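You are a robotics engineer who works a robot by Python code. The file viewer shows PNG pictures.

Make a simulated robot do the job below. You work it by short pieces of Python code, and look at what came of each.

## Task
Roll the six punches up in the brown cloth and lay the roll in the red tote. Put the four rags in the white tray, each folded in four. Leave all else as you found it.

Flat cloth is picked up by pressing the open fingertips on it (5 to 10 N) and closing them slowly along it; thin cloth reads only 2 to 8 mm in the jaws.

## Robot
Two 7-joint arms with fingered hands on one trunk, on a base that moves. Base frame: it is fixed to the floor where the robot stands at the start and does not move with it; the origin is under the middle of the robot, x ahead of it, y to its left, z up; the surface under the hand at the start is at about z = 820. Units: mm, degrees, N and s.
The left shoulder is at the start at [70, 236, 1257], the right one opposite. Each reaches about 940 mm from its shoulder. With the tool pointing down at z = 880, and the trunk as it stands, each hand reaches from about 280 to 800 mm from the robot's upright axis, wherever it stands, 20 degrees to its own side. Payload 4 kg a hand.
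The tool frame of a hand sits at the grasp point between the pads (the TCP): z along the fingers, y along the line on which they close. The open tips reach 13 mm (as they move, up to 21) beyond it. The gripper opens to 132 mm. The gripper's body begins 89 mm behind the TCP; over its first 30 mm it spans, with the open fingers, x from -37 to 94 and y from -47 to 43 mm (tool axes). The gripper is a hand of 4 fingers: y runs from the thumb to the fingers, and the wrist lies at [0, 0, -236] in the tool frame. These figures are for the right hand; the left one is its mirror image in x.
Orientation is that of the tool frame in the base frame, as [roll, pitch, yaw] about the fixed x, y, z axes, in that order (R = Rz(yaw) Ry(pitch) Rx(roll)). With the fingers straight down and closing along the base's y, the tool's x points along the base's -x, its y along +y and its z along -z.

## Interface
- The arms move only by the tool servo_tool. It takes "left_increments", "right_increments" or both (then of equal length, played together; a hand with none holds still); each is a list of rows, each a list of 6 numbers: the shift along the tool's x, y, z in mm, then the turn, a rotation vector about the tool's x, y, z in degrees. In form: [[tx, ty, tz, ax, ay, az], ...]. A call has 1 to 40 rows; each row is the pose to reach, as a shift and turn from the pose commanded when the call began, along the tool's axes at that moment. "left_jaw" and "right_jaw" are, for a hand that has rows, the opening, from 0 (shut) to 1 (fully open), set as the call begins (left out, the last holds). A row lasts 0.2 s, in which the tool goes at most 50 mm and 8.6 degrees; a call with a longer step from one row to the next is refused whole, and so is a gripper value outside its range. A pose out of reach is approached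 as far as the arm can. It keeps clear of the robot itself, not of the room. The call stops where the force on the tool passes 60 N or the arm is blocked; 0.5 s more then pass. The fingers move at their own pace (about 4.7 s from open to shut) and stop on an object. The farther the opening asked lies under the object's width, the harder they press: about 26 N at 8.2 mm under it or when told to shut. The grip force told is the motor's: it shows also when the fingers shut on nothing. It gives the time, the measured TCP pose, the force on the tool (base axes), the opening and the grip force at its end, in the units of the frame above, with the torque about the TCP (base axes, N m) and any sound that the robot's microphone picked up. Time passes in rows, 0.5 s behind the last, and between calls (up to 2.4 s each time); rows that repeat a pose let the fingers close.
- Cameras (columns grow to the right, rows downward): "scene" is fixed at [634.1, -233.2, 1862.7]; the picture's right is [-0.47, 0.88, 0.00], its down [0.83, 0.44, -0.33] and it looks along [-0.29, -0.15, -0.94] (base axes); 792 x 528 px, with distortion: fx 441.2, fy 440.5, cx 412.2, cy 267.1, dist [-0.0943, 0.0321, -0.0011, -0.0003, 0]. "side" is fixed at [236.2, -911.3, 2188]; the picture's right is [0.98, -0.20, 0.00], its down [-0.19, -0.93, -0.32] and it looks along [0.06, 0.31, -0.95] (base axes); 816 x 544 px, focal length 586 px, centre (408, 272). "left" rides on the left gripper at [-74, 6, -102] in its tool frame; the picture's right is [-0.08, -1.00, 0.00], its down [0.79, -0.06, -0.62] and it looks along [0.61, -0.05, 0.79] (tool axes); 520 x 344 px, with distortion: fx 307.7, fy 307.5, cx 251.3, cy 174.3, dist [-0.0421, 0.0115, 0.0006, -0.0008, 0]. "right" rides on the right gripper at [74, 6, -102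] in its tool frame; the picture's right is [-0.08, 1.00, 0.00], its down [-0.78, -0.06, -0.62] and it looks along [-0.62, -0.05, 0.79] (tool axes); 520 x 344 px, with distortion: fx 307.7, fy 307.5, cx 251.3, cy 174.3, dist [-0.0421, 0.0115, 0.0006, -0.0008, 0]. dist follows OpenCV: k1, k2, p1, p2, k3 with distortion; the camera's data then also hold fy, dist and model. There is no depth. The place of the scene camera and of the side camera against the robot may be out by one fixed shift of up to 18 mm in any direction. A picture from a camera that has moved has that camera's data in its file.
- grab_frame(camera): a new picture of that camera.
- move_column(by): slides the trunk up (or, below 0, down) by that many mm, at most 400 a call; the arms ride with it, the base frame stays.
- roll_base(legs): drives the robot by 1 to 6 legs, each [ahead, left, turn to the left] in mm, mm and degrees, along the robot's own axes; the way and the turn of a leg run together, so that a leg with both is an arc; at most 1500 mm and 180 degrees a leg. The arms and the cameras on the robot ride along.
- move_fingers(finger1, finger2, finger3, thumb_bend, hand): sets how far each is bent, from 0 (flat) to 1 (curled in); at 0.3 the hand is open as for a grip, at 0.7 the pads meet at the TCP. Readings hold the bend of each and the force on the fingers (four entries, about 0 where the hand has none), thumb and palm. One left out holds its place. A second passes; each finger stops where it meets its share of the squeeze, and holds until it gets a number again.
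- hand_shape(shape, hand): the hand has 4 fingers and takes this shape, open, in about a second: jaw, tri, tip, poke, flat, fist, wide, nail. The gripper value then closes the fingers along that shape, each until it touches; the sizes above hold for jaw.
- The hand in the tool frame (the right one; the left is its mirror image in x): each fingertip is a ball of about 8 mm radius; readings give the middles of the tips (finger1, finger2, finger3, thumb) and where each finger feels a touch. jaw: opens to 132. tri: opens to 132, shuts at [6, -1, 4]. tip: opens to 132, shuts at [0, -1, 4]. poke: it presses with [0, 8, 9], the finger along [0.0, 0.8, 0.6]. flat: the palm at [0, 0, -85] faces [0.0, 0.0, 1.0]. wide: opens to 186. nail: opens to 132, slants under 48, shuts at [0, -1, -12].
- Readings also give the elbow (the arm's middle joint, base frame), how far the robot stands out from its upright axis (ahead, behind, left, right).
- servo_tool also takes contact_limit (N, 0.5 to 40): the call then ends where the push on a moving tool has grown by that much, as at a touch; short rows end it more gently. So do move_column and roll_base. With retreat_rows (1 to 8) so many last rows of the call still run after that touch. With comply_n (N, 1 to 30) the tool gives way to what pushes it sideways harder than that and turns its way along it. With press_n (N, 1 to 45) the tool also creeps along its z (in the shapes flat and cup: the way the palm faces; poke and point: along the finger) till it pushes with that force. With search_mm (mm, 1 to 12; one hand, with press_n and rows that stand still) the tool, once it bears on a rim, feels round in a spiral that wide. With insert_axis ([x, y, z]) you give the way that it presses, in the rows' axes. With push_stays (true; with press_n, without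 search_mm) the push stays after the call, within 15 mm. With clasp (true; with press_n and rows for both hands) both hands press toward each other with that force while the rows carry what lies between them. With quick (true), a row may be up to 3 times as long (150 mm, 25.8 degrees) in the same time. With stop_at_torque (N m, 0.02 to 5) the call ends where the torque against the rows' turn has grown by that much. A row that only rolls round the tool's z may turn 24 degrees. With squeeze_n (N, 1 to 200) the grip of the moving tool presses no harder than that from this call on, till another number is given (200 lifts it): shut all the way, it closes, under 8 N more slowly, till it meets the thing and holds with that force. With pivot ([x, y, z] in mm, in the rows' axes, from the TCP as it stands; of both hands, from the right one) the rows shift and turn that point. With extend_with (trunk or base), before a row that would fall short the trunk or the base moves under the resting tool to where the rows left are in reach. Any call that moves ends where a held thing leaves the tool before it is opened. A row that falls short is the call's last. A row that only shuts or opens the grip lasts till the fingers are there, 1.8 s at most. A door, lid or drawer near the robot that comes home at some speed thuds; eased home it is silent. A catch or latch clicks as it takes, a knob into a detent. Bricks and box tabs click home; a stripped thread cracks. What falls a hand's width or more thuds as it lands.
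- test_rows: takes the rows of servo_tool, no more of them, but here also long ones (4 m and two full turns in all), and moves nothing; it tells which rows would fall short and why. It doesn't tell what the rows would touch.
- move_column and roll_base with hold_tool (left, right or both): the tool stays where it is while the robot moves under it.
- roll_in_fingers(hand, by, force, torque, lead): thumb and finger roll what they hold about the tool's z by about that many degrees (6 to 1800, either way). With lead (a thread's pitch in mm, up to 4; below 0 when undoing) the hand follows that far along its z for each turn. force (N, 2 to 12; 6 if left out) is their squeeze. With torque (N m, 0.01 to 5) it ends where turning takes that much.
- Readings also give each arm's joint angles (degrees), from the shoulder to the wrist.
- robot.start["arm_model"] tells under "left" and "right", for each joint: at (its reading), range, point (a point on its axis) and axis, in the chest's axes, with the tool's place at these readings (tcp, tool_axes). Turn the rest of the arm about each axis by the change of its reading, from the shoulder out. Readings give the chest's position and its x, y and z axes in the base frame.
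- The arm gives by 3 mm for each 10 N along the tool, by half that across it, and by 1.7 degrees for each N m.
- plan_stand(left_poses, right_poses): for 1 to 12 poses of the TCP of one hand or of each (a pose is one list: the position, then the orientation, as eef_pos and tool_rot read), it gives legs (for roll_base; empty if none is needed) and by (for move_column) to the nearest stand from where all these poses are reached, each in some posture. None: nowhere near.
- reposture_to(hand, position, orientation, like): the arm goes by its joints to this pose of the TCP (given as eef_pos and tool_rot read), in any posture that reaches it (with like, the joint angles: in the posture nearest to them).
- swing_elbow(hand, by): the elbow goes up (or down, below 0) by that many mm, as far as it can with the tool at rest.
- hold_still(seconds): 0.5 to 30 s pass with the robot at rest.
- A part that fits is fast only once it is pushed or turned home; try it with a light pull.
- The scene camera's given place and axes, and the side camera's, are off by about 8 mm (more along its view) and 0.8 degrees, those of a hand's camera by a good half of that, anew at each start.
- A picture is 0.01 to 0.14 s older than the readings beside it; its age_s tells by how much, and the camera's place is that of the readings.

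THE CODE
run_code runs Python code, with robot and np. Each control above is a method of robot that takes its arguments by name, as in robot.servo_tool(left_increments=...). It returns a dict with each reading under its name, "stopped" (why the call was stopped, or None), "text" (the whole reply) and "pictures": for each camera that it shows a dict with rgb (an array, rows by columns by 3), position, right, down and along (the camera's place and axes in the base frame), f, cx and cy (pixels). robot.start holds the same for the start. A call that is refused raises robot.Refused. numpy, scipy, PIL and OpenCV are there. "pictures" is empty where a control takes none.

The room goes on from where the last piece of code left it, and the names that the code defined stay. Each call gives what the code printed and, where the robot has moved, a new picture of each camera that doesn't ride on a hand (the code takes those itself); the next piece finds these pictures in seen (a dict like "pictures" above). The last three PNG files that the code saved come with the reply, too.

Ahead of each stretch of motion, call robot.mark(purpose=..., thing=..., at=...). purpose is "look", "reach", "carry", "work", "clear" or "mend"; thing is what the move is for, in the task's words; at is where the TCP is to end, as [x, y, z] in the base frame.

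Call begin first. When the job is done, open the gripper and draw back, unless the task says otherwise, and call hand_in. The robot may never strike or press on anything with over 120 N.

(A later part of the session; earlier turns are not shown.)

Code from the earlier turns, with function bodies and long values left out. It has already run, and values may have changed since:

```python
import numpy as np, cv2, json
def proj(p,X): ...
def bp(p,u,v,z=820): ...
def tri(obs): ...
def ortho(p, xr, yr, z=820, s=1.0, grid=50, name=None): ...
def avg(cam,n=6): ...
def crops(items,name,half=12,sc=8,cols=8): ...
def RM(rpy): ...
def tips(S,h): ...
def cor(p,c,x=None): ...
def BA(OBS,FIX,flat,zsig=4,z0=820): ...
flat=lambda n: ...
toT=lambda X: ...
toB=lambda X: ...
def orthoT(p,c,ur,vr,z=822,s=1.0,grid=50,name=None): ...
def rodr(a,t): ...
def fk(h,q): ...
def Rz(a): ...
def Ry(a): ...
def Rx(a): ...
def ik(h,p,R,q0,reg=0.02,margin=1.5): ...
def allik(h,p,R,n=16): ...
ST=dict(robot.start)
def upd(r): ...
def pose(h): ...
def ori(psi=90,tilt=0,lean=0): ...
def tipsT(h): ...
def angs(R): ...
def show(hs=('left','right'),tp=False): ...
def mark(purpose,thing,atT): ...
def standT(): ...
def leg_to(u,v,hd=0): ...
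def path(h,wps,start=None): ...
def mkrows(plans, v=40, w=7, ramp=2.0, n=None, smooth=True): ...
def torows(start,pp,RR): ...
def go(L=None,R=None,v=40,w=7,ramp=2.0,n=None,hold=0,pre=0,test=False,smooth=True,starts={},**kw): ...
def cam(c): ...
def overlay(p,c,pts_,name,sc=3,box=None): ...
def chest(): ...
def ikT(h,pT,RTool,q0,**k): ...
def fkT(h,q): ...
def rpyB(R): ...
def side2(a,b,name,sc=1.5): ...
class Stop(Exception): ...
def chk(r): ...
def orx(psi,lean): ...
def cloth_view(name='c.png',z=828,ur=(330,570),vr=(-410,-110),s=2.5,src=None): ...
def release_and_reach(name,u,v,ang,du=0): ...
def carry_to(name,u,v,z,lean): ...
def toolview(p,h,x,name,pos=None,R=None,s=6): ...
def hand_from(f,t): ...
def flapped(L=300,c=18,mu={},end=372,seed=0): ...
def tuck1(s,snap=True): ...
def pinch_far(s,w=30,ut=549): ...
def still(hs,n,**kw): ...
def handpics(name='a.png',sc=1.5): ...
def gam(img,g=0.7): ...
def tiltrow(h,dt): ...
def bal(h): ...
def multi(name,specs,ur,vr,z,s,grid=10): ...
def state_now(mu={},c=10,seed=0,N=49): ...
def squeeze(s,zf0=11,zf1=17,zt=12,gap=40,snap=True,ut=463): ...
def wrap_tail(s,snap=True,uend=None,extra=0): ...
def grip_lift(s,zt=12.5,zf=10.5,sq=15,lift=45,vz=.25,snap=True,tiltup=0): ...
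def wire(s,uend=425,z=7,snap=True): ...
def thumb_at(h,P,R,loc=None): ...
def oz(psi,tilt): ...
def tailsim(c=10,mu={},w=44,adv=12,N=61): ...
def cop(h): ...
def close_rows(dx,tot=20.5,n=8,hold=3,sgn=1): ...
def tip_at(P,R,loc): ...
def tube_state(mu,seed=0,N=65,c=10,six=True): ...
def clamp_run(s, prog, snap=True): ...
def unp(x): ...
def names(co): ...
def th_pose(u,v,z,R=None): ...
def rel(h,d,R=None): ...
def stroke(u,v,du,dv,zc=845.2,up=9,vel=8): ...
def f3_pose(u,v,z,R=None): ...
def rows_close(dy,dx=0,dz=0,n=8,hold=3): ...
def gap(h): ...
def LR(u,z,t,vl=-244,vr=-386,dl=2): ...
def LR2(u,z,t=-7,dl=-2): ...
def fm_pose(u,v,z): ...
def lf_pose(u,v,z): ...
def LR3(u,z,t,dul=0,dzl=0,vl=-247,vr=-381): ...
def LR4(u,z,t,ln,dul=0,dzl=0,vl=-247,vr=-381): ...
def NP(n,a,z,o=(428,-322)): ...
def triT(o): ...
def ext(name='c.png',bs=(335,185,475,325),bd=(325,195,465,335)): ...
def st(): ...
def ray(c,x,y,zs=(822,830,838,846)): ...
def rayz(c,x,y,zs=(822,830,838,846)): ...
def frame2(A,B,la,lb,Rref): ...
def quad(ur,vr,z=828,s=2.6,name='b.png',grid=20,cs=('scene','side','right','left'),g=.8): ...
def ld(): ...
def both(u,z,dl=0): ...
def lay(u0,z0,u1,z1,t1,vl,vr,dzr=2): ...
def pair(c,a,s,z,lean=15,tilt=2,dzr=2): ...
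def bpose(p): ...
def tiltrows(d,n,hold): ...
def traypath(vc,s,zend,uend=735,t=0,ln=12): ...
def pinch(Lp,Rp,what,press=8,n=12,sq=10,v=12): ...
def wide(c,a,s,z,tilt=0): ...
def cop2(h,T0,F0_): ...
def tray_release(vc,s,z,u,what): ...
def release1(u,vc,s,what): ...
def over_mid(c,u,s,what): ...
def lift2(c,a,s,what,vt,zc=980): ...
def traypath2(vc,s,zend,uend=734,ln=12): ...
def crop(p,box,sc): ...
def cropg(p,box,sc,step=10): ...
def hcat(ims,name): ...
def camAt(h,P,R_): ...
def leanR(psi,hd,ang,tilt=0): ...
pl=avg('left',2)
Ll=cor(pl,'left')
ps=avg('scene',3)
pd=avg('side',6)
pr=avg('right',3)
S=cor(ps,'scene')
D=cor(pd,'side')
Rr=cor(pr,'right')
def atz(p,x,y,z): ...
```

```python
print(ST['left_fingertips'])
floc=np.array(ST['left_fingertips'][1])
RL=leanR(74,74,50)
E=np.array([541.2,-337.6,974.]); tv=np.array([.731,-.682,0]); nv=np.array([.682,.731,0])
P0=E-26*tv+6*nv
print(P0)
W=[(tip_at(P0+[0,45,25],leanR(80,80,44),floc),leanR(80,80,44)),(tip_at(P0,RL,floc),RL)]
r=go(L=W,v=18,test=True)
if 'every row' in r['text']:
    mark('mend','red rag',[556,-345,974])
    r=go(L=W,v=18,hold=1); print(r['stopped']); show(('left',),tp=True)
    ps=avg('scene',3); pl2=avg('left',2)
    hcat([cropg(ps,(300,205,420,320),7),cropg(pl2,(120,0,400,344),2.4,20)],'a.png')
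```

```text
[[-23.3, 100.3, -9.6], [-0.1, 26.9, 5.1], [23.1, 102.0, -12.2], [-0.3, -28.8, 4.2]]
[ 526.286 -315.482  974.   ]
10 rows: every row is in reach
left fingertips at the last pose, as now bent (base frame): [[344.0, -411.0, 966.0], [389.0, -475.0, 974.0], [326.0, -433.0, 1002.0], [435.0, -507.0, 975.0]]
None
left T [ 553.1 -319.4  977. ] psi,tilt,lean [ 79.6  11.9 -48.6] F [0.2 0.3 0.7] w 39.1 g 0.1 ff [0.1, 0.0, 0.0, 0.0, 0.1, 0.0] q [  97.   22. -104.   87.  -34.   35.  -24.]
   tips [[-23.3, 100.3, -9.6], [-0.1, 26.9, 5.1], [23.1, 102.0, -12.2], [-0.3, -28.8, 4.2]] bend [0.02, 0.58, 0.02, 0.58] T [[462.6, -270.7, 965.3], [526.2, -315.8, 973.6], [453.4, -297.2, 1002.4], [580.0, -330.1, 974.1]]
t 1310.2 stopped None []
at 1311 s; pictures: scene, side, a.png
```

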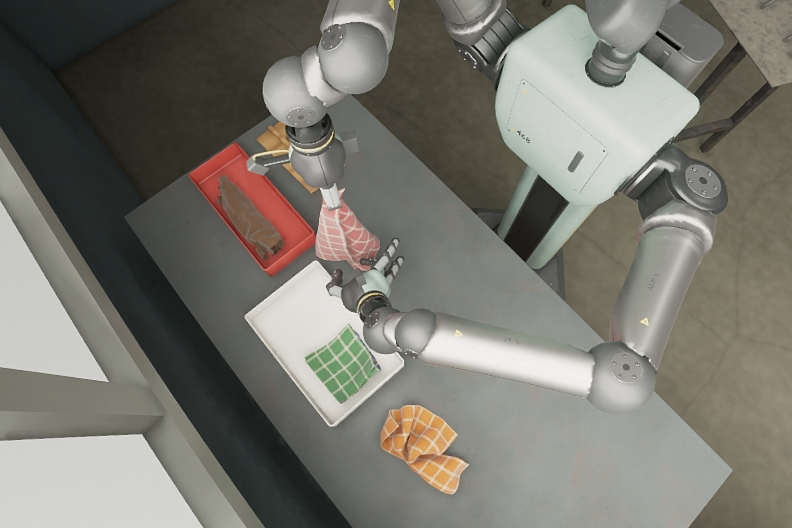

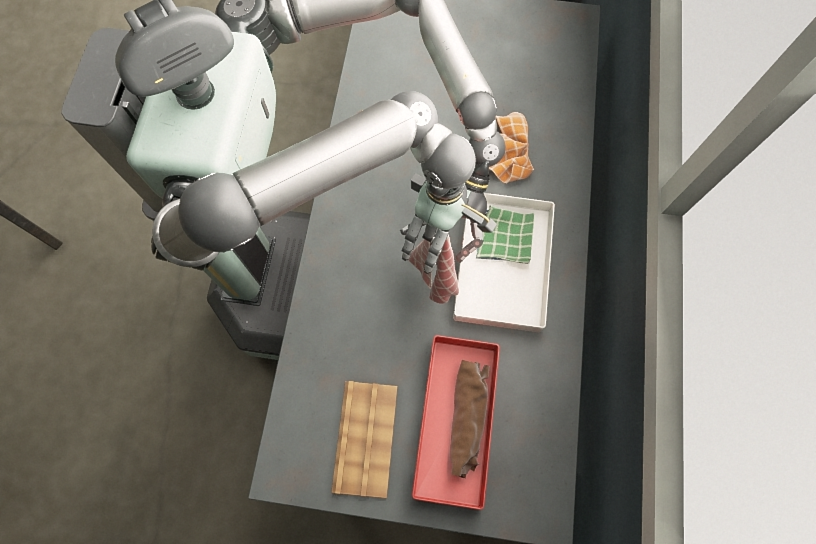

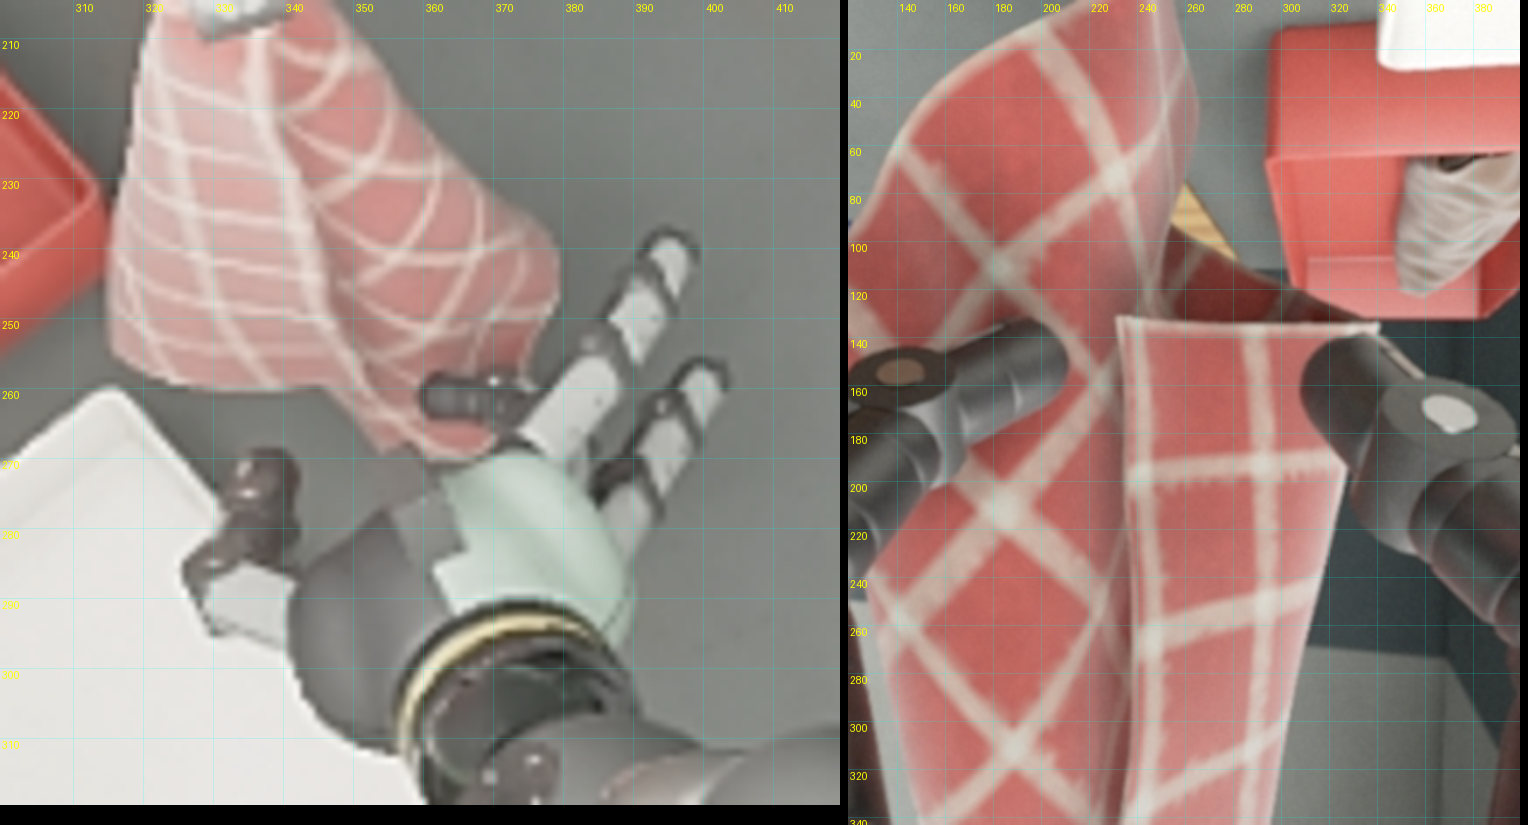

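```python
S=cor(ps,'scene'); L2=cor(pl2,'left')
print('corner',triT([(L2,232,132),(S,350.5,260)]),triT([(L2,232,132),(Ll,265,105)]))
print('edge1',triT([(L2,242,197),(Ll,267,143)]),'bot1',triT([(L2,289,137),(Ll,286,119)]),triT([(L2,289,137),(S,335,260.5)]))
print('body',[triT([(L2,*a),(Ll,*b)]) for a,b in [((183,111),(231,92)),((185,210),(230,142)),((231,73),(257,76)),((224,160),(256,119)),((224,253),(251,172))]])
print(proj(L2,toB(tipsT('left')[[1,3]])).round(0), toT(L2['position']).round(0))
```

```text
corner (array([ 539.4, -334.8,  963.5]), array([2.4, 2.4])) (array([ 538.9, -325.9,  964.4]), array([1., 1.]))
edge1 (array([ 542.3, -337.6,  992.6]), array([0.4, 0.4])) bot1 (array([ 560.5, -351.9,  962. ]), array([0.8, 0.8])) (array([ 563.7, -356.9,  961.5]), array([3.1, 3.1]))
body [(array([ 510.9, -332.6,  952. ]), array([2.8, 2.8])), (array([ 514.1, -332.6,  998.2]), array([3.6, 3.6])), (array([ 532.7, -334.3,  933.4]), array([3.1, 3.1])), (array([ 533.1, -332.1,  975.3]), array([2., 2.])), (array([ 532. , -341.5, 1018.7]), array([2.6, 2.6]))]
[[192. 148.]
 [328. 157.]] [ 578. -201.  987.]
at 1311 s; pictures: none, as the robot has not moved
```

```python
RL=leanR(92,88,50)
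W=[(tip_at([524,-335,976],leanR(84,82,50),floc),leanR(84,82,50)),(tip_at([522,-362,977],RL,floc),RL)]
r=go(L=W,n=6,hold=2); print(r['stopped']); show(('left',),tp=True)
ps=avg('scene',3); pl2=avg('left',2)
hcat([cropg(ps,(300,205,420,320),7),cropg(pl2,(120,0,400,344),2.4,20)],'a.png')
```

```text
None
left T [ 549.1 -358.4  978.9] psi,tilt,lean [ 92.8   1.5 -50. ] F [0.2 0.5 0.7] w 39.1 g 0.1 ff [0.1, 0.0, 0.0, 0.0, 0.0, 0.0] q [ 94.  22. -98.  95. -34.  16.  -6.]
   tips [[-23.3, 100.3, -9.6], [-0.1, 26.9, 5.1], [23.1, 102.0, -12.2], [-0.3, -28.8, 4.2]] bend [0.02, 0.58, 0.02, 0.58] T [[448.0, -337.2, 972.8], [522.1, -362.5, 977.0], [448.7, -365.1, 1010.0], [577.7, -361.1, 974.4]]
t 1312.2 stopped None []
at 1314 s; pictures: scene, side, a.png
```

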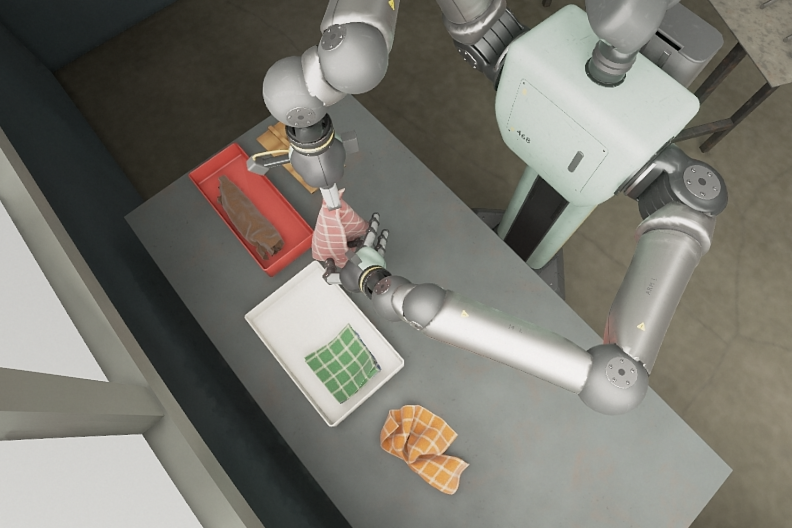

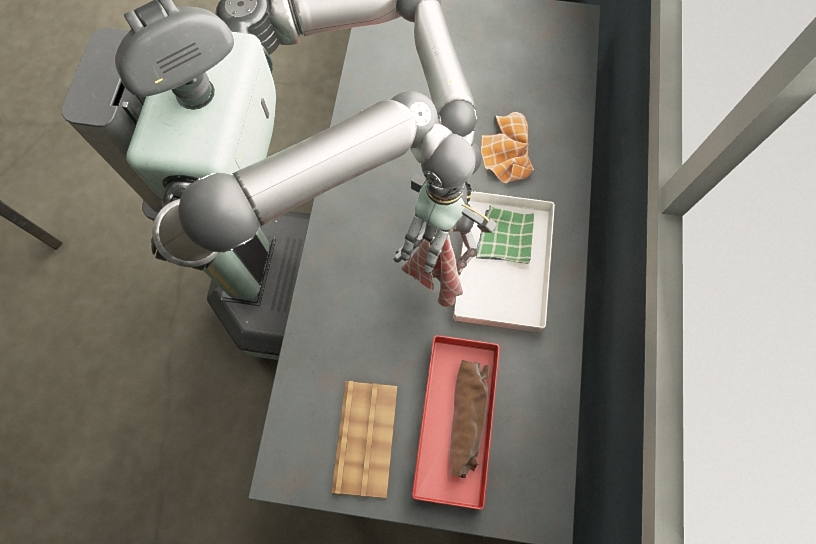

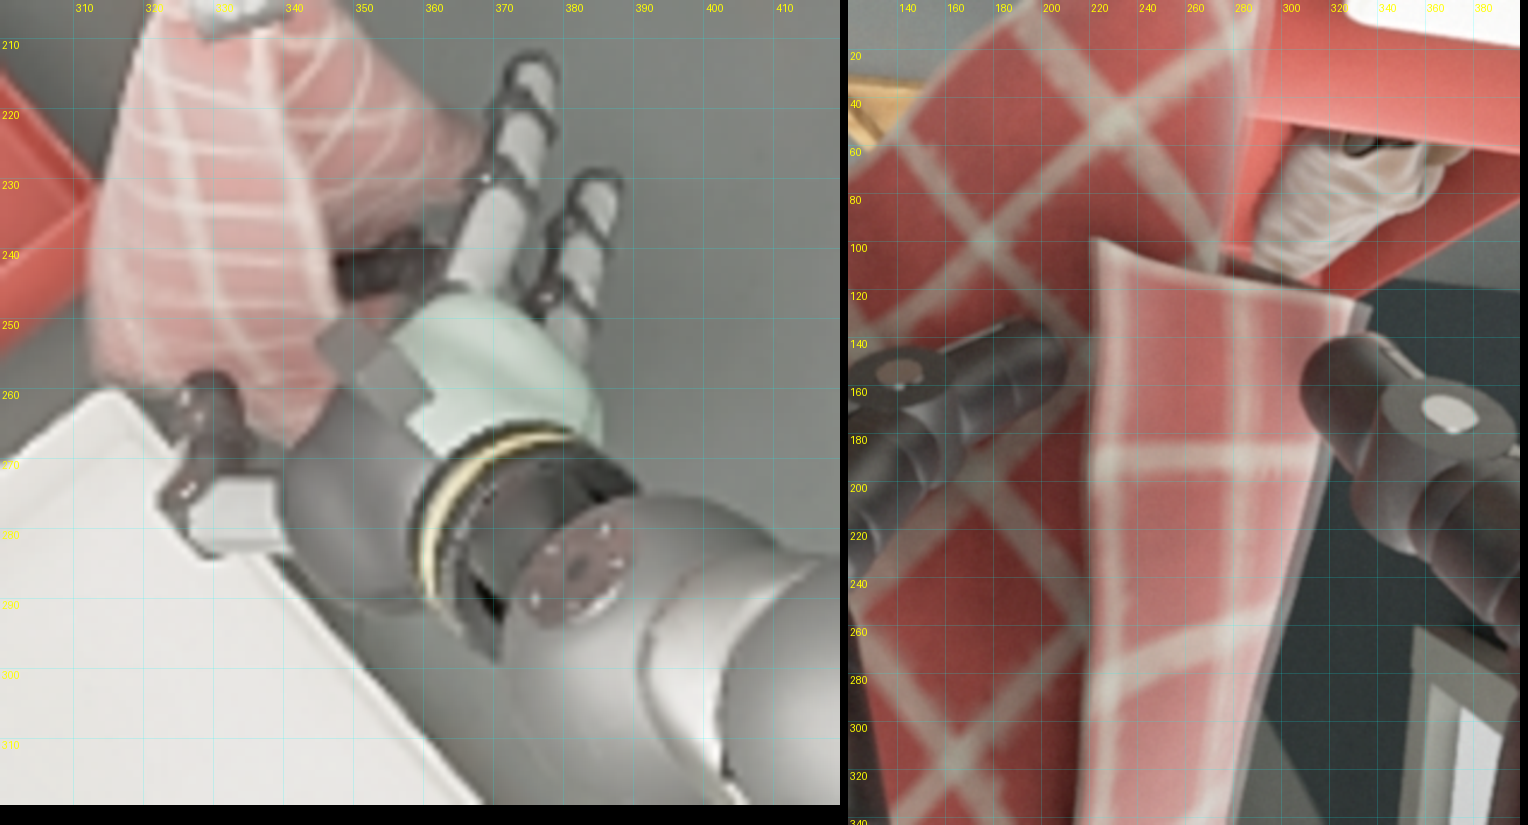

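```python
RL=leanR(86,86,50)
p,_=pose('left')
r=go(L=[(p+[1,5,0],RL)],n=4,hold=7,left_jaw=0,squeeze_n=12); print(r['stopped']); show(('left',),tp=True); st()
pl2=avg('left',2); ps=avg('scene',3)
hcat([cropg(ps,(300,205,420,320),7),cropg(pl2,(120,0,400,344),2.4,20)],'a.png')
```

```text
None
left T [ 550.7 -352.7  979.2] psi,tilt,lean [ 87.2   3.2 -50. ] F [0.1 0.4 0.8] w 0.0 g 12.2 ff [0.0, 0.0, 0.0, 0.1, 0.1, 0.0] q [  95.   22. -100.   94.  -33.   20.  -12.]
   tips [[-22.8, 92.7, -3.5], [0.0, 8.3, 7.1], [23.4, 93.5, -4.0], [0.1, -10.1, 5.4]] bend [0.11, 0.69, 0.1, 0.7] T [[459.6, -328.6, 963.8], [542.1, -357.5, 974.6], [456.6, -357.7, 999.6], [560.5, -357.6, 975.8]]
t 1319.4 stopped None []
R [ 530. -360. 1204.] [-0.5  0.6  1.5] 15.2 | L [0.1 0.4 0.8] 18.5 12.2 [[460.0, 964.0], [542.0, 975.0], [457.0, 1000.0], [560.0, 976.0]]
at 1322 s; pictures: scene, side, a.png
```

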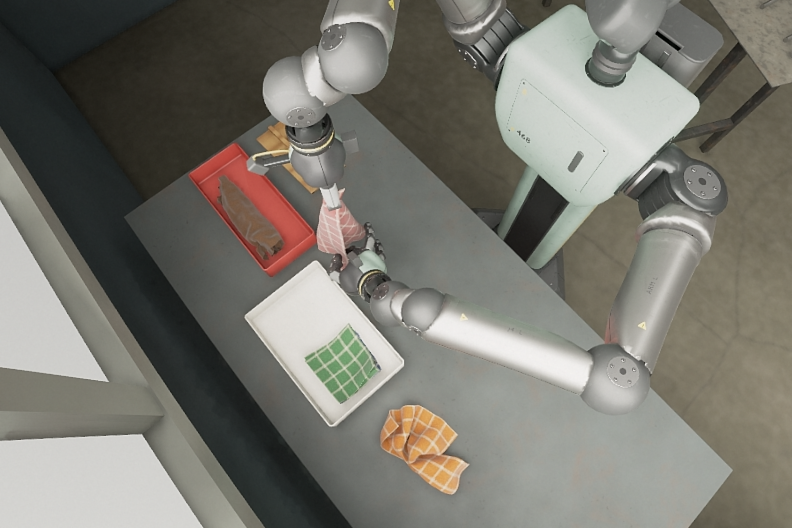

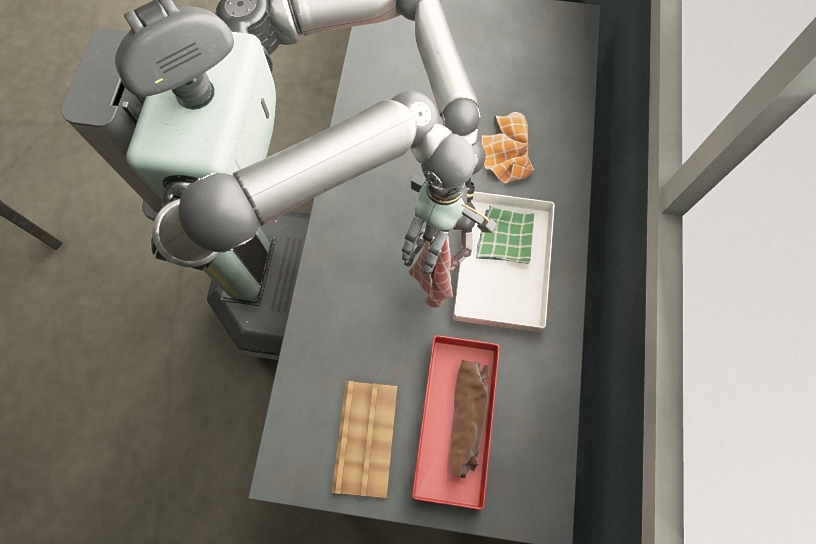

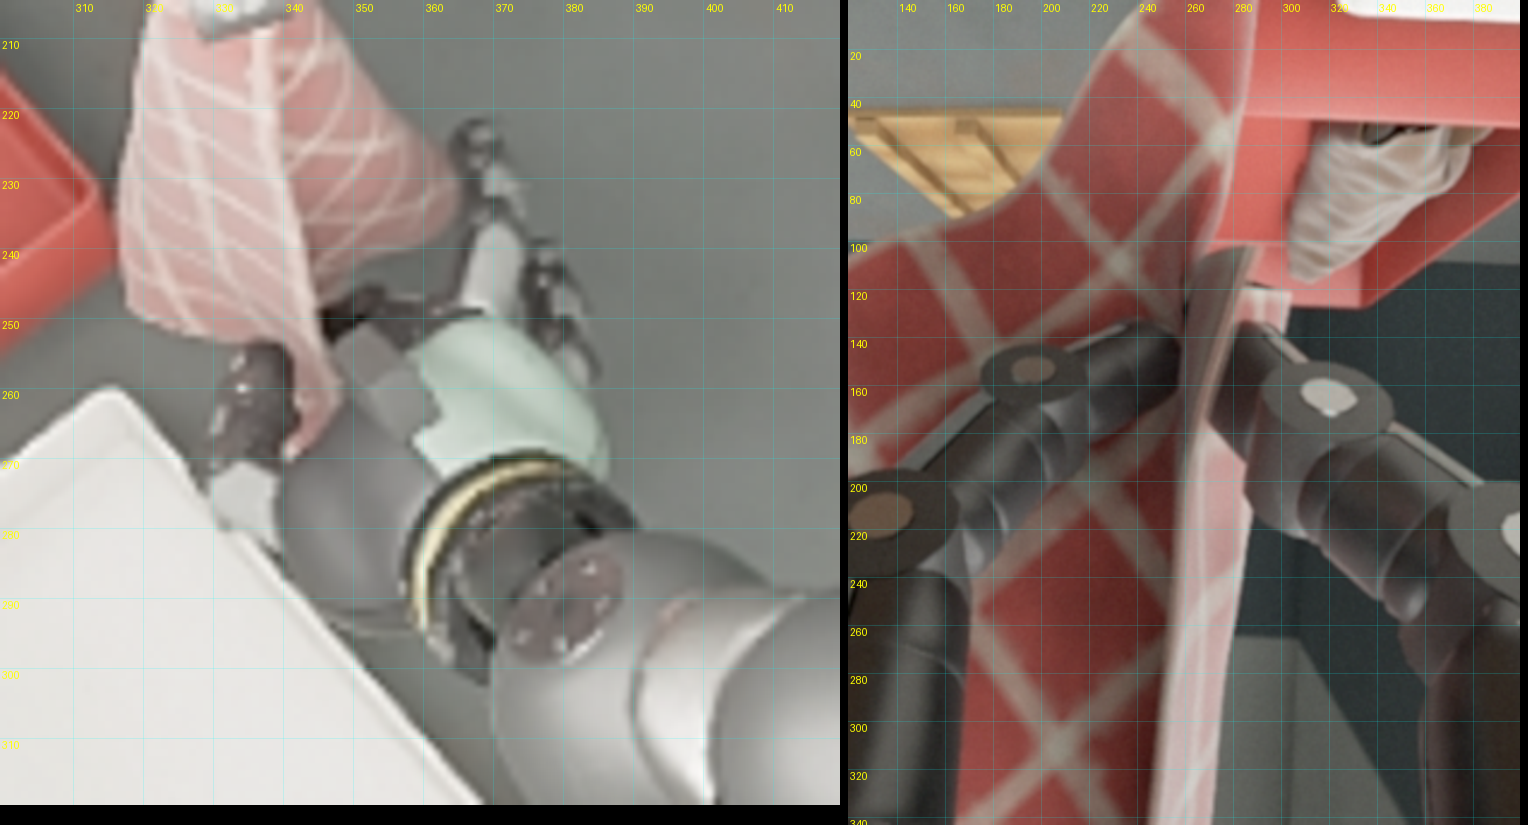

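```python
print([(j.get('range')) for j in robot.start['arm_model']['right']['joints']] if 'joints' in robot.start['arm_model']['right'] else robot.start['arm_model']['right'].keys())
Lw=[];Rw=[]
for th,uR,vR,zR,psR,ln,du in [(18,520,-362,1203,172,38,16),(42,485,-378,1190,195,22,10),(68,450,-398,1150,222,8,4),(90,425,-410,1105,243,0,0)]:
    s_=218 if th<90 else 220
    Rw.append(((uR,vR,zR),oz(psR,0)))
    Lw.append(((uR+du,vR+s_*np.sin(np.radians(th)),zR-s_*np.cos(np.radians(th))),leanR(88,88,ln)))
r=go(L=Lw,R=Rw,v=22,w=6,test=True)
if 'every row' in r['text']:
    mark('mend','red rag',[425,-410,1105])
    r=go(L=Lw,R=Rw,v=22,w=6,hold=1,left_jaw=0,right_jaw=0,squeeze_n=12); print(r['stopped']); st(); show()
    handpics('a.png',1.5)
```

```text
dict_keys(['at', 'range', 'point', 'axis', 'slides', 'tcp', 'tool_axes'])
17 rows: every row is in reach
left fingertips at the last pose, as now bent (base frame): [[272.0, -272.0, 1101.0], [328.0, -319.0, 1098.0], [254.0, -315.0, 1101.0], [345.0, -326.0, 1100.0]]
right fingertips at the last pose, as now bent (base frame): [[331.0, -570.0, 1101.0], [268.0, -536.0, 1101.0], [298.0, -602.0, 1102.0], [257.0, -524.0, 1102.0]]
None
R [ 425. -410. 1104.] [-0.4  1.9  1.7] 15.2 | L [ 0.  -1.6  0.1] 18.5 11.9 [[349.0, 1101.0], [417.0, 1098.0], [346.0, 1101.0], [435.0, 1099.0]]
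left T [ 425.  -190.3 1104.8] psi,tilt,lean [88.2  0.1 -0.1] F [ 0.  -1.6  0.1] w 0.0 g 11.9 ff [0.0, 0.0, 0.0, 0.0, 0.0, 0.1] q [ 138.   15. -106.  112.  -69.   42.    7.]
right T [ 425.2 -410.  1104.4] psi,tilt,lean [-117.4   -0.2    0.4] F [-0.4  1.9  1.7] w 1.7 g 12.3 ff [0.0, 0.0, 0.0, 0.0, 0.0, 0.1] q [ 154.   39. -127.  125.  -69.   42. -164.]
t 1329.1 stopped None []
at 1330 s; pictures: scene, side, a.png
```

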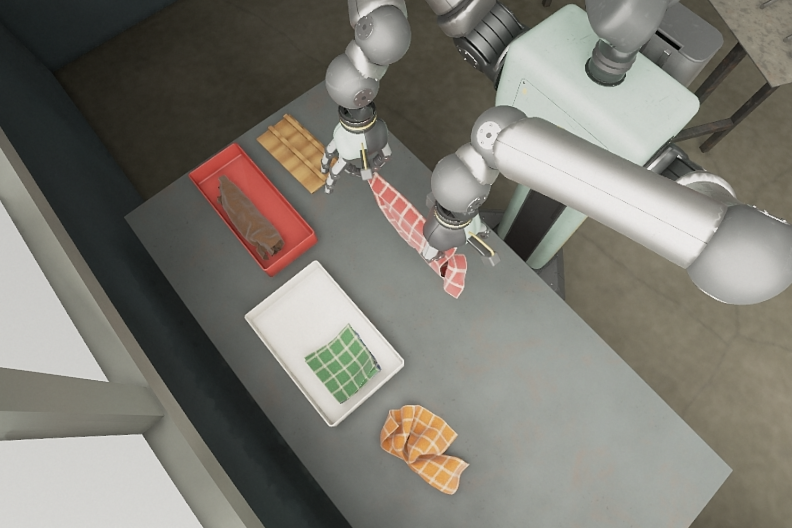

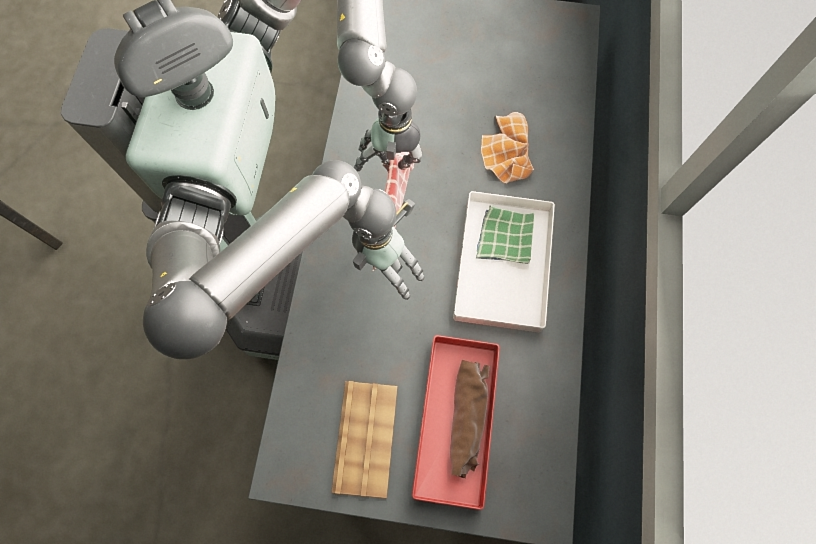

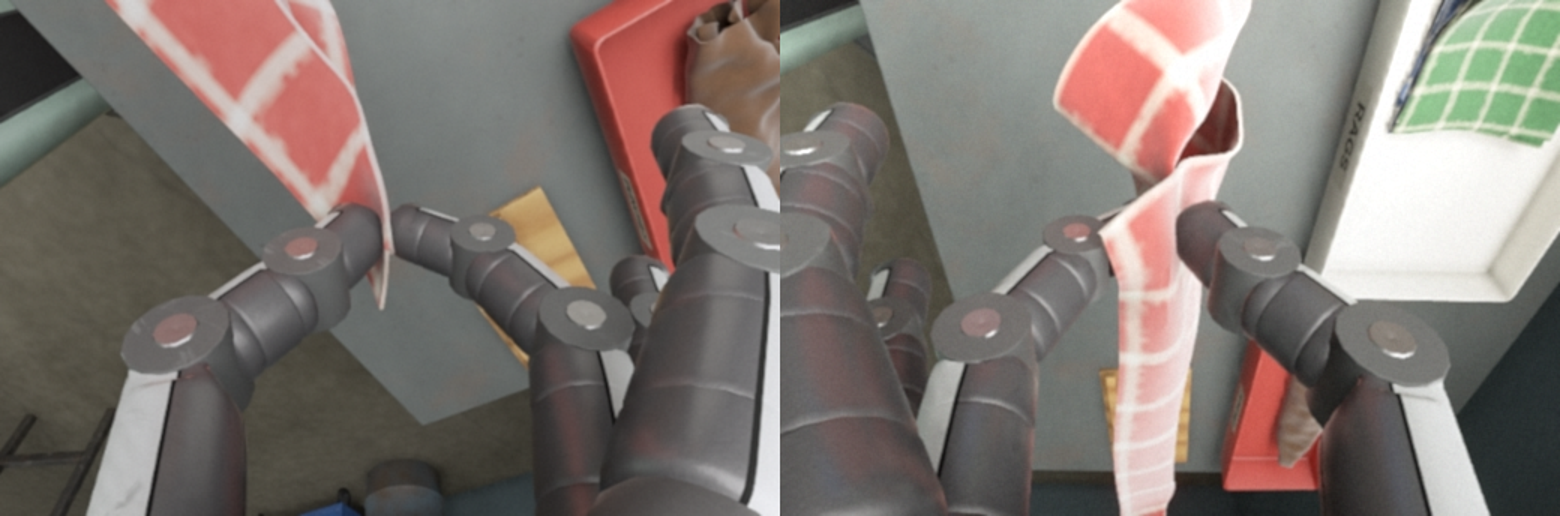

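```python
pl2=avg('left',3); ps=avg('scene',4); pd=avg('side',4)
hcat([cropg(ps,(360,165,480,305),6.5),cropg(pl2,(160,0,340,260),3.5,20)],'a.png')
cropg(pd,(350,130,440,230),9).save('b.png')
```

```text
at 1333 s; pictures: a.png, b.png
```

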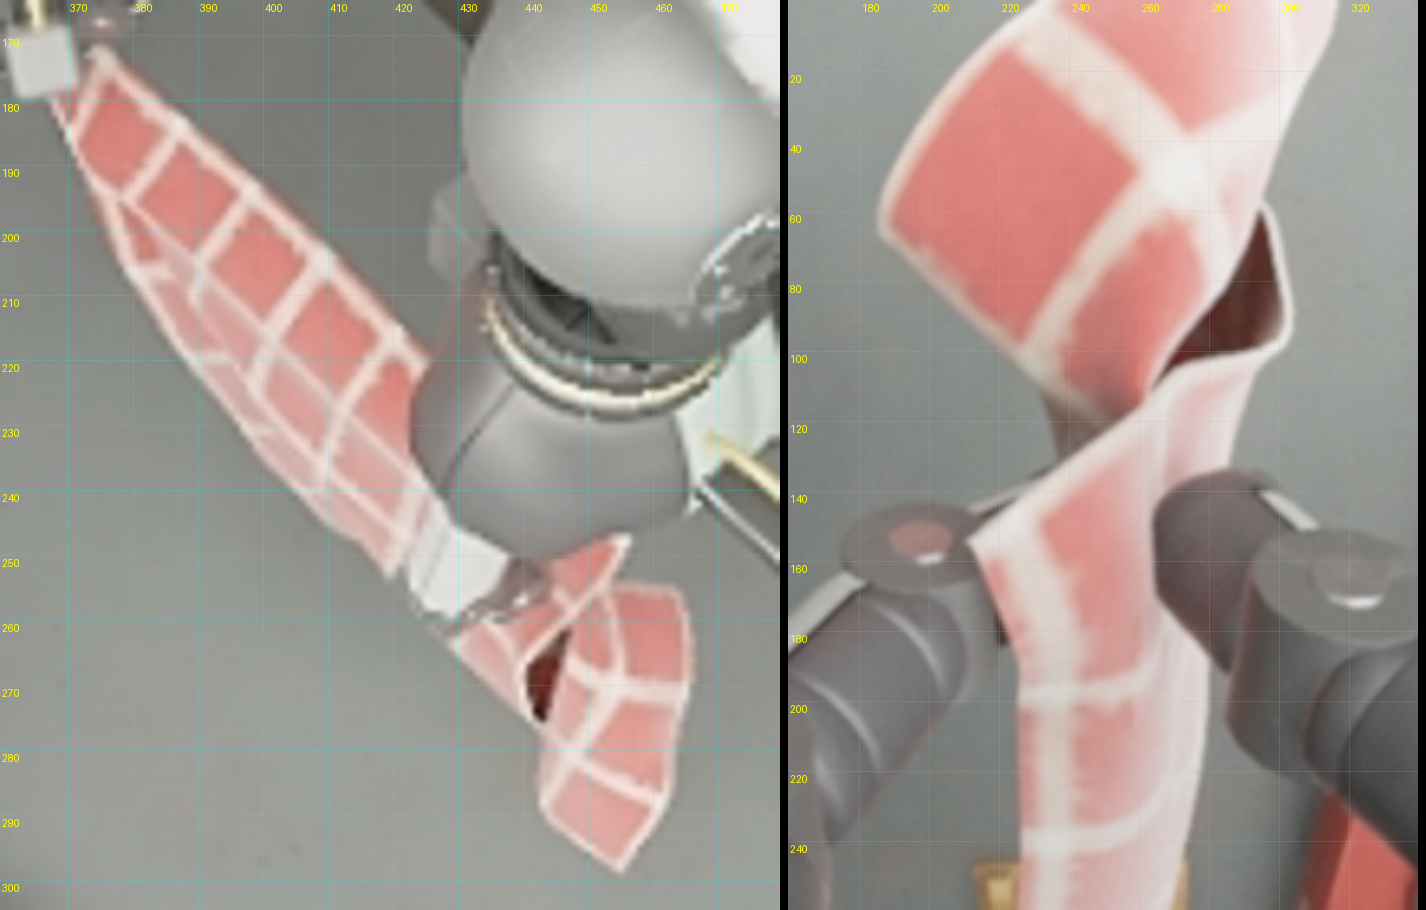

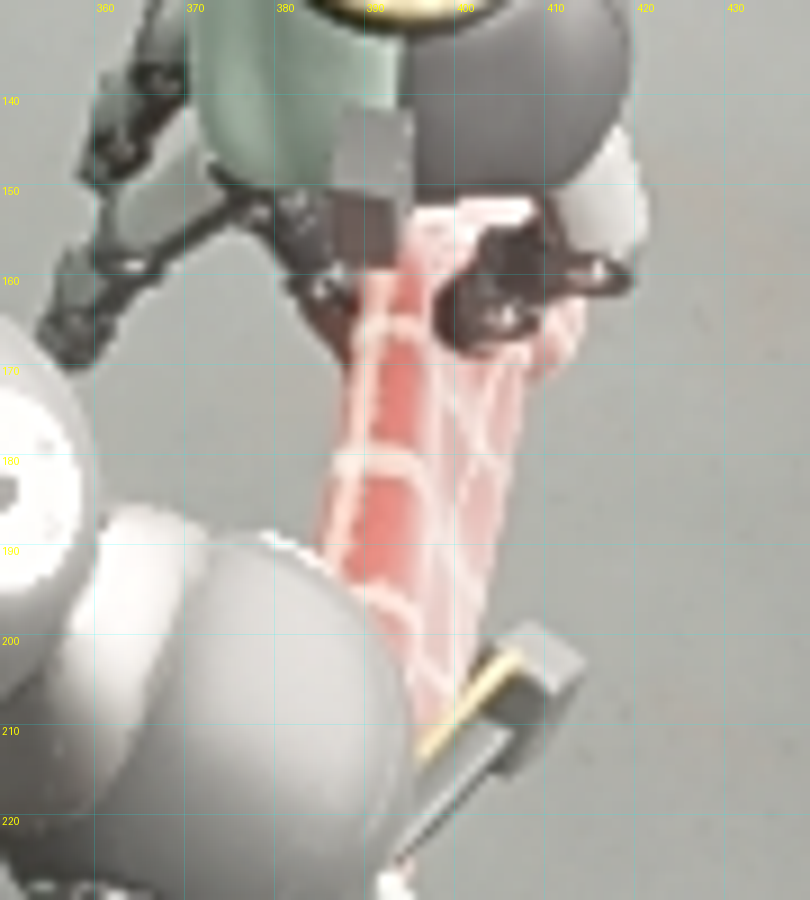

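```python
S=cor(ps,'scene'); print([atz(S,419,253,z).tolist() for z in (880,920,960)])
Lw=[];Rw=[]
for u,z,s_ in [(480,1080,214),(518,1020,212),(490,955,210),(435,892,208),(388,856,204)]:
    Lw.append(((u,-300+s_/2,z),oz(88,0))); Rw.append(((u,-300-s_/2,z),oz(243,0)))
r=go(L=Lw,R=Rw,v=24,test=True)
if 'every row' in r['text']:
    mark('mend','red rag',[388,-402,856])
    r=go(L=Lw,R=Rw,v=24,hold=1,left_jaw=0,right_jaw=0,squeeze_n=12); print(r['stopped']); st(); show()
    handpics('a.png',1.5)
```

```text
[[400.0, -274.0, 880.0], [411.0, -263.0, 920.0], [422.0, -253.0, 960.0]]
17 rows: every row is in reach
left fingertips at the last pose, as now bent (base frame): [[235.0, -267.0, 852.0], [292.0, -315.0, 849.0], [217.0, -309.0, 852.0], [307.0, -321.0, 851.0]]
right fingertips at the last pose, as now bent (base frame): [[299.0, -551.0, 852.0], [235.0, -517.0, 852.0], [266.0, -583.0, 854.0], [224.0, -505.0, 853.0]]
None
R [ 388. -404.  856.] [-0.3  0.5  1.7] 15.2 | L [0.3 0.  0.5] 17.2 12.7 [[312.0, 852.0], [381.0, 849.0], [309.0, 852.0], [398.0, 850.0]]
left T [ 387.8 -196.8  855.9] psi,tilt,lean [88.1  0.1 -0.2] F [0.3 0.  0.5] w 0.0 g 12.7 ff [0.0, 0.1, 0.0, 0.0, 0.0, 0.0] q [ 112.    7. -118.  121.  -57.    6.   18.]
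right T [ 388.1 -403.6  856.3] psi,tilt,lean [-116.7    0.    -0.1] F [-0.3  0.5  1.7] w 1.7 g 12.1 ff [0.0, 0.0, 0.0, 0.1, 0.1, 0.0] q [ 114.   42. -127.  135.  -63.   -1. -156.]
t 1337.2 stopped None []
at 1337 s; pictures: scene, side, a.png
```

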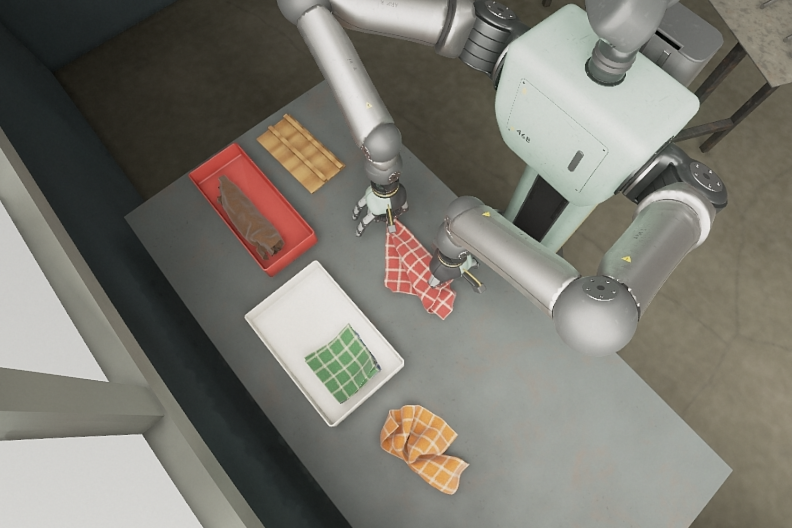

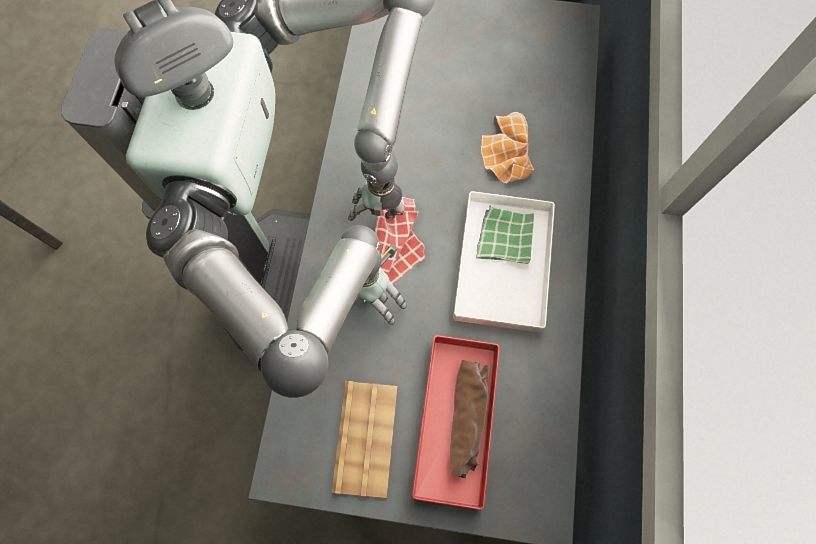

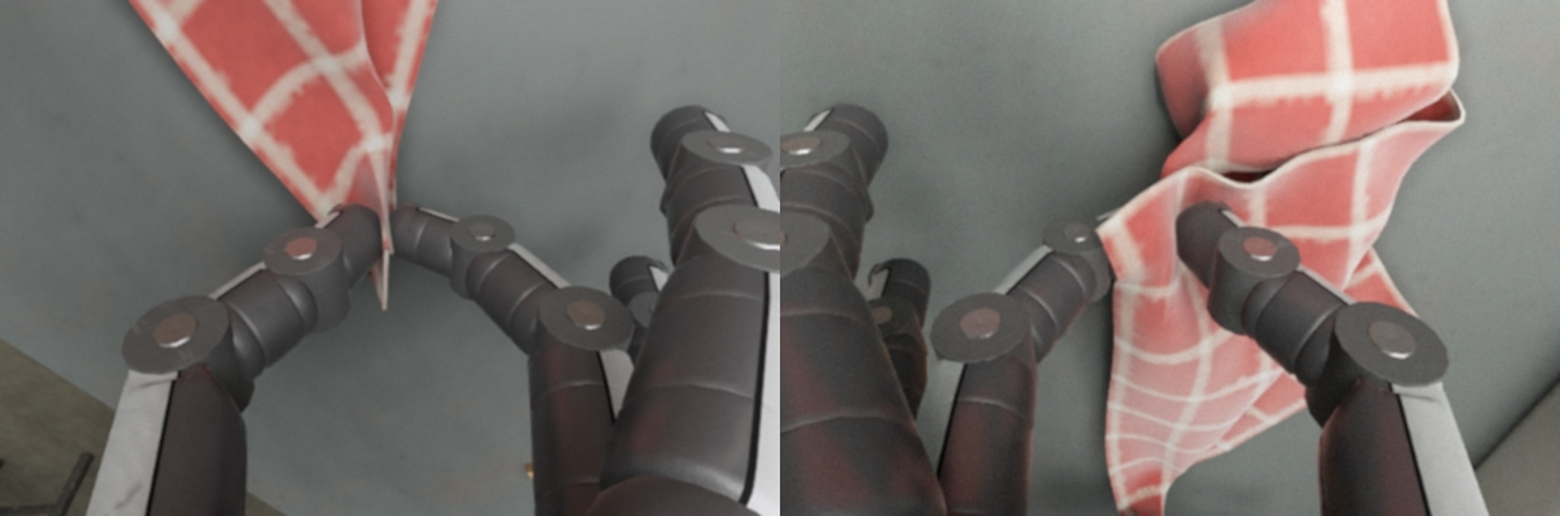

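```python
mark('mend','red rag',[388,-197,862])
p,R_=pose('left')
r=go(L=[(p+[2,0,0],R_)],n=3,hold=3,left_jaw=0.14); print(r['stopped']); show(('left',),tp=True)
pl2=avg('left',3); ps=avg('scene',4); pd=avg('side',4); pr=avg('right',2)
hcat([cropg(ps,(370,215,480,330),7.5),cropg(pl2,(170,20,470,330),2.8,20)],'a.png')
```

```text
None
left T [ 389.7 -197.1  856. ] psi,tilt,lean [88.1  0.2 -0.2] F [0.  0.  0.2] w 20.1 g 0.0 ff [0.0, 0.1, 0.0, 0.0, 0.0, 0.1] q [ 112.    7. -118.  120.  -57.    6.   18.]
   tips [[-22.4, 102.0, -12.4], [-0.1, 17.1, 4.6], [23.2, 102.5, -12.4], [-0.4, -19.1, 3.3]] bend [0.02, 0.65, 0.0, 0.64] T [[288.6, -171.3, 868.7], [372.6, -196.5, 851.5], [286.6, -216.9, 868.8], [408.8, -197.4, 852.6]]
t 1339.1 stopped None []
at 1339 s; pictures: scene, side, a.png
```

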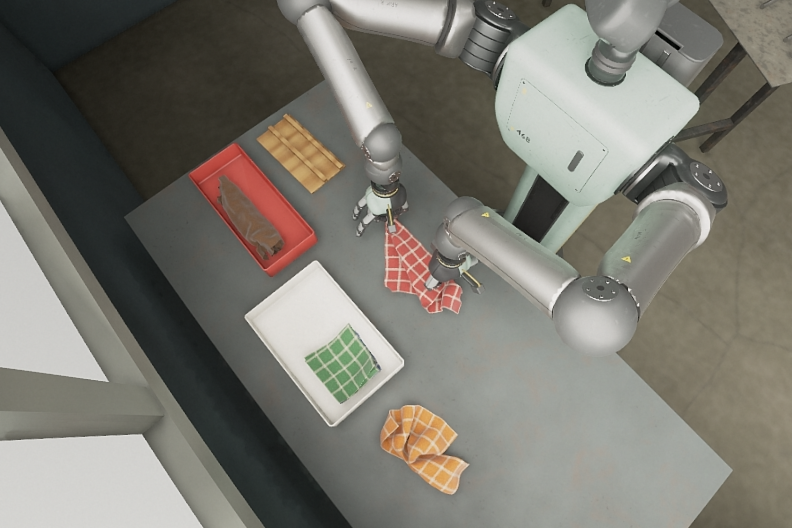

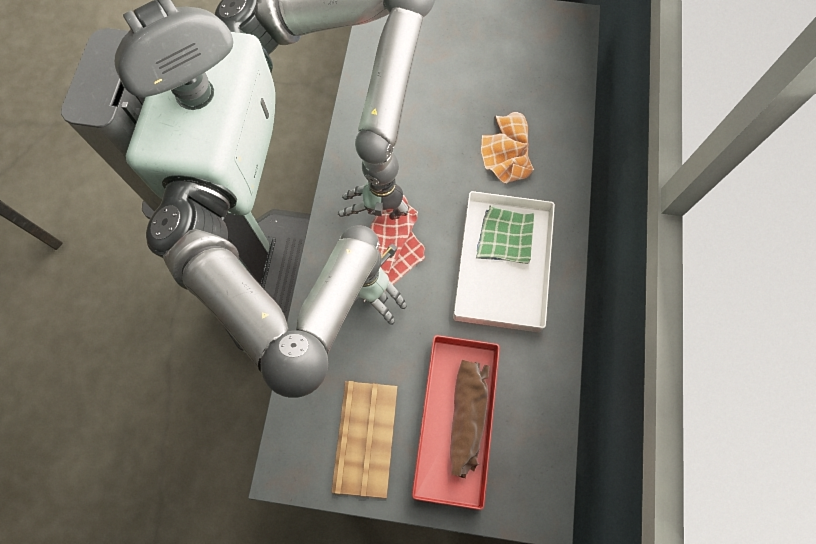

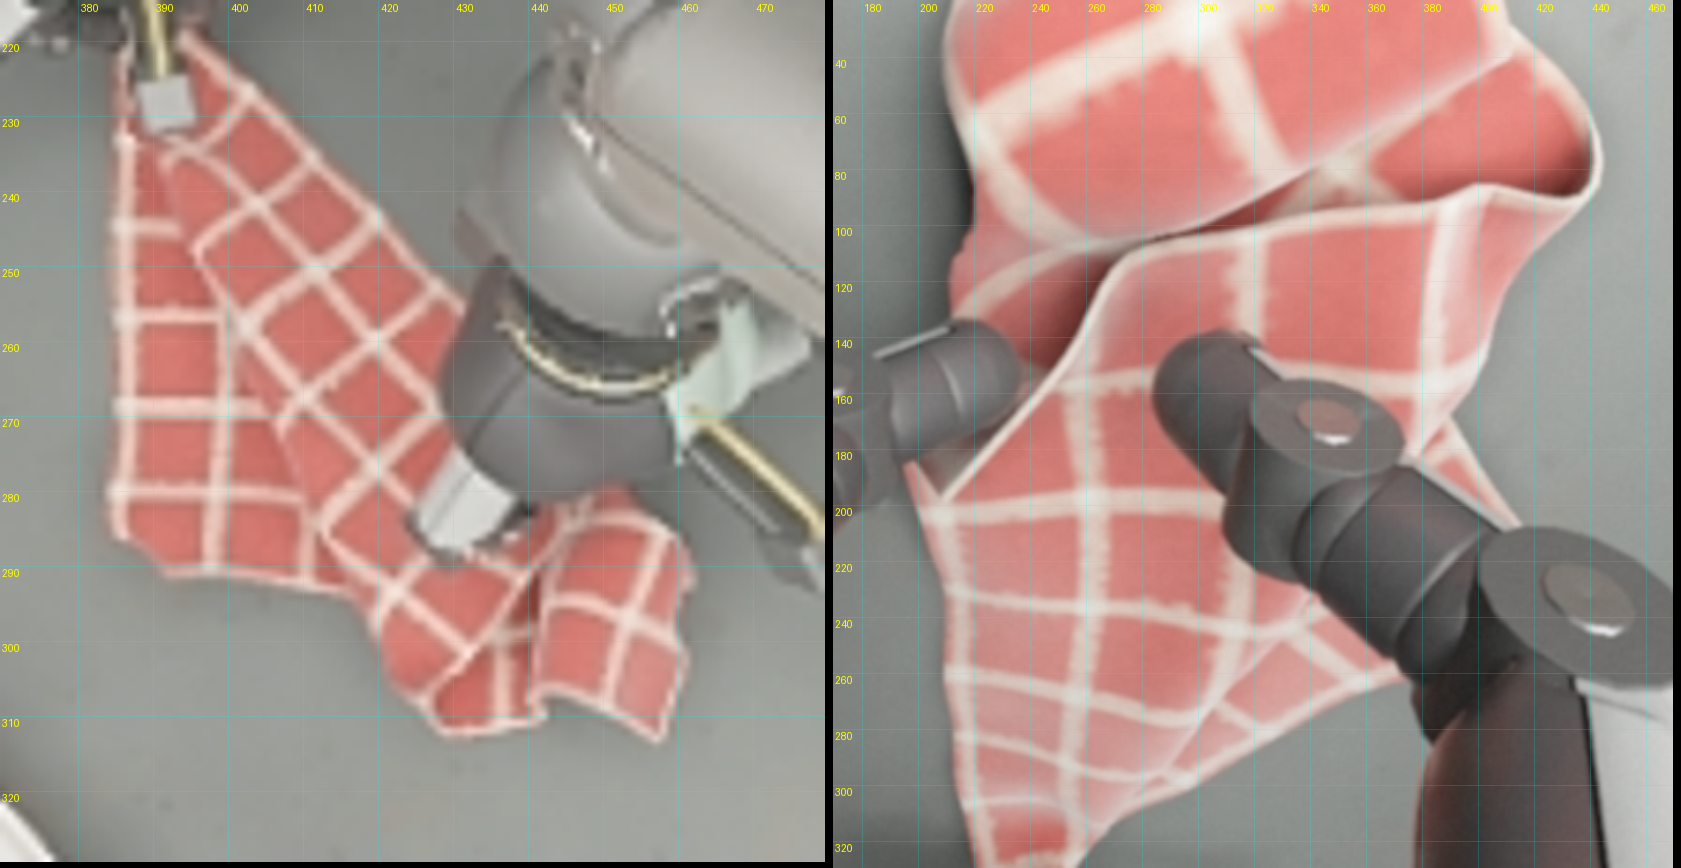

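```python
hcat([cropg(pd,(350,180,435,290),8.5),cropg(pl2,(150,80,320,240),5.8,20)],'a.png')
quad((330,520),(-420,-90),z=835,s=2.8,name='b.png',cs=('scene','side','left'))
D=cor(pd,'side'); print(proj(D,toB(tipsT('left')[[1,3]])).round(0))
```

```text
[[377. 215.]
 [392. 217.]]
at 1339 s; pictures: a.png, b.png
```

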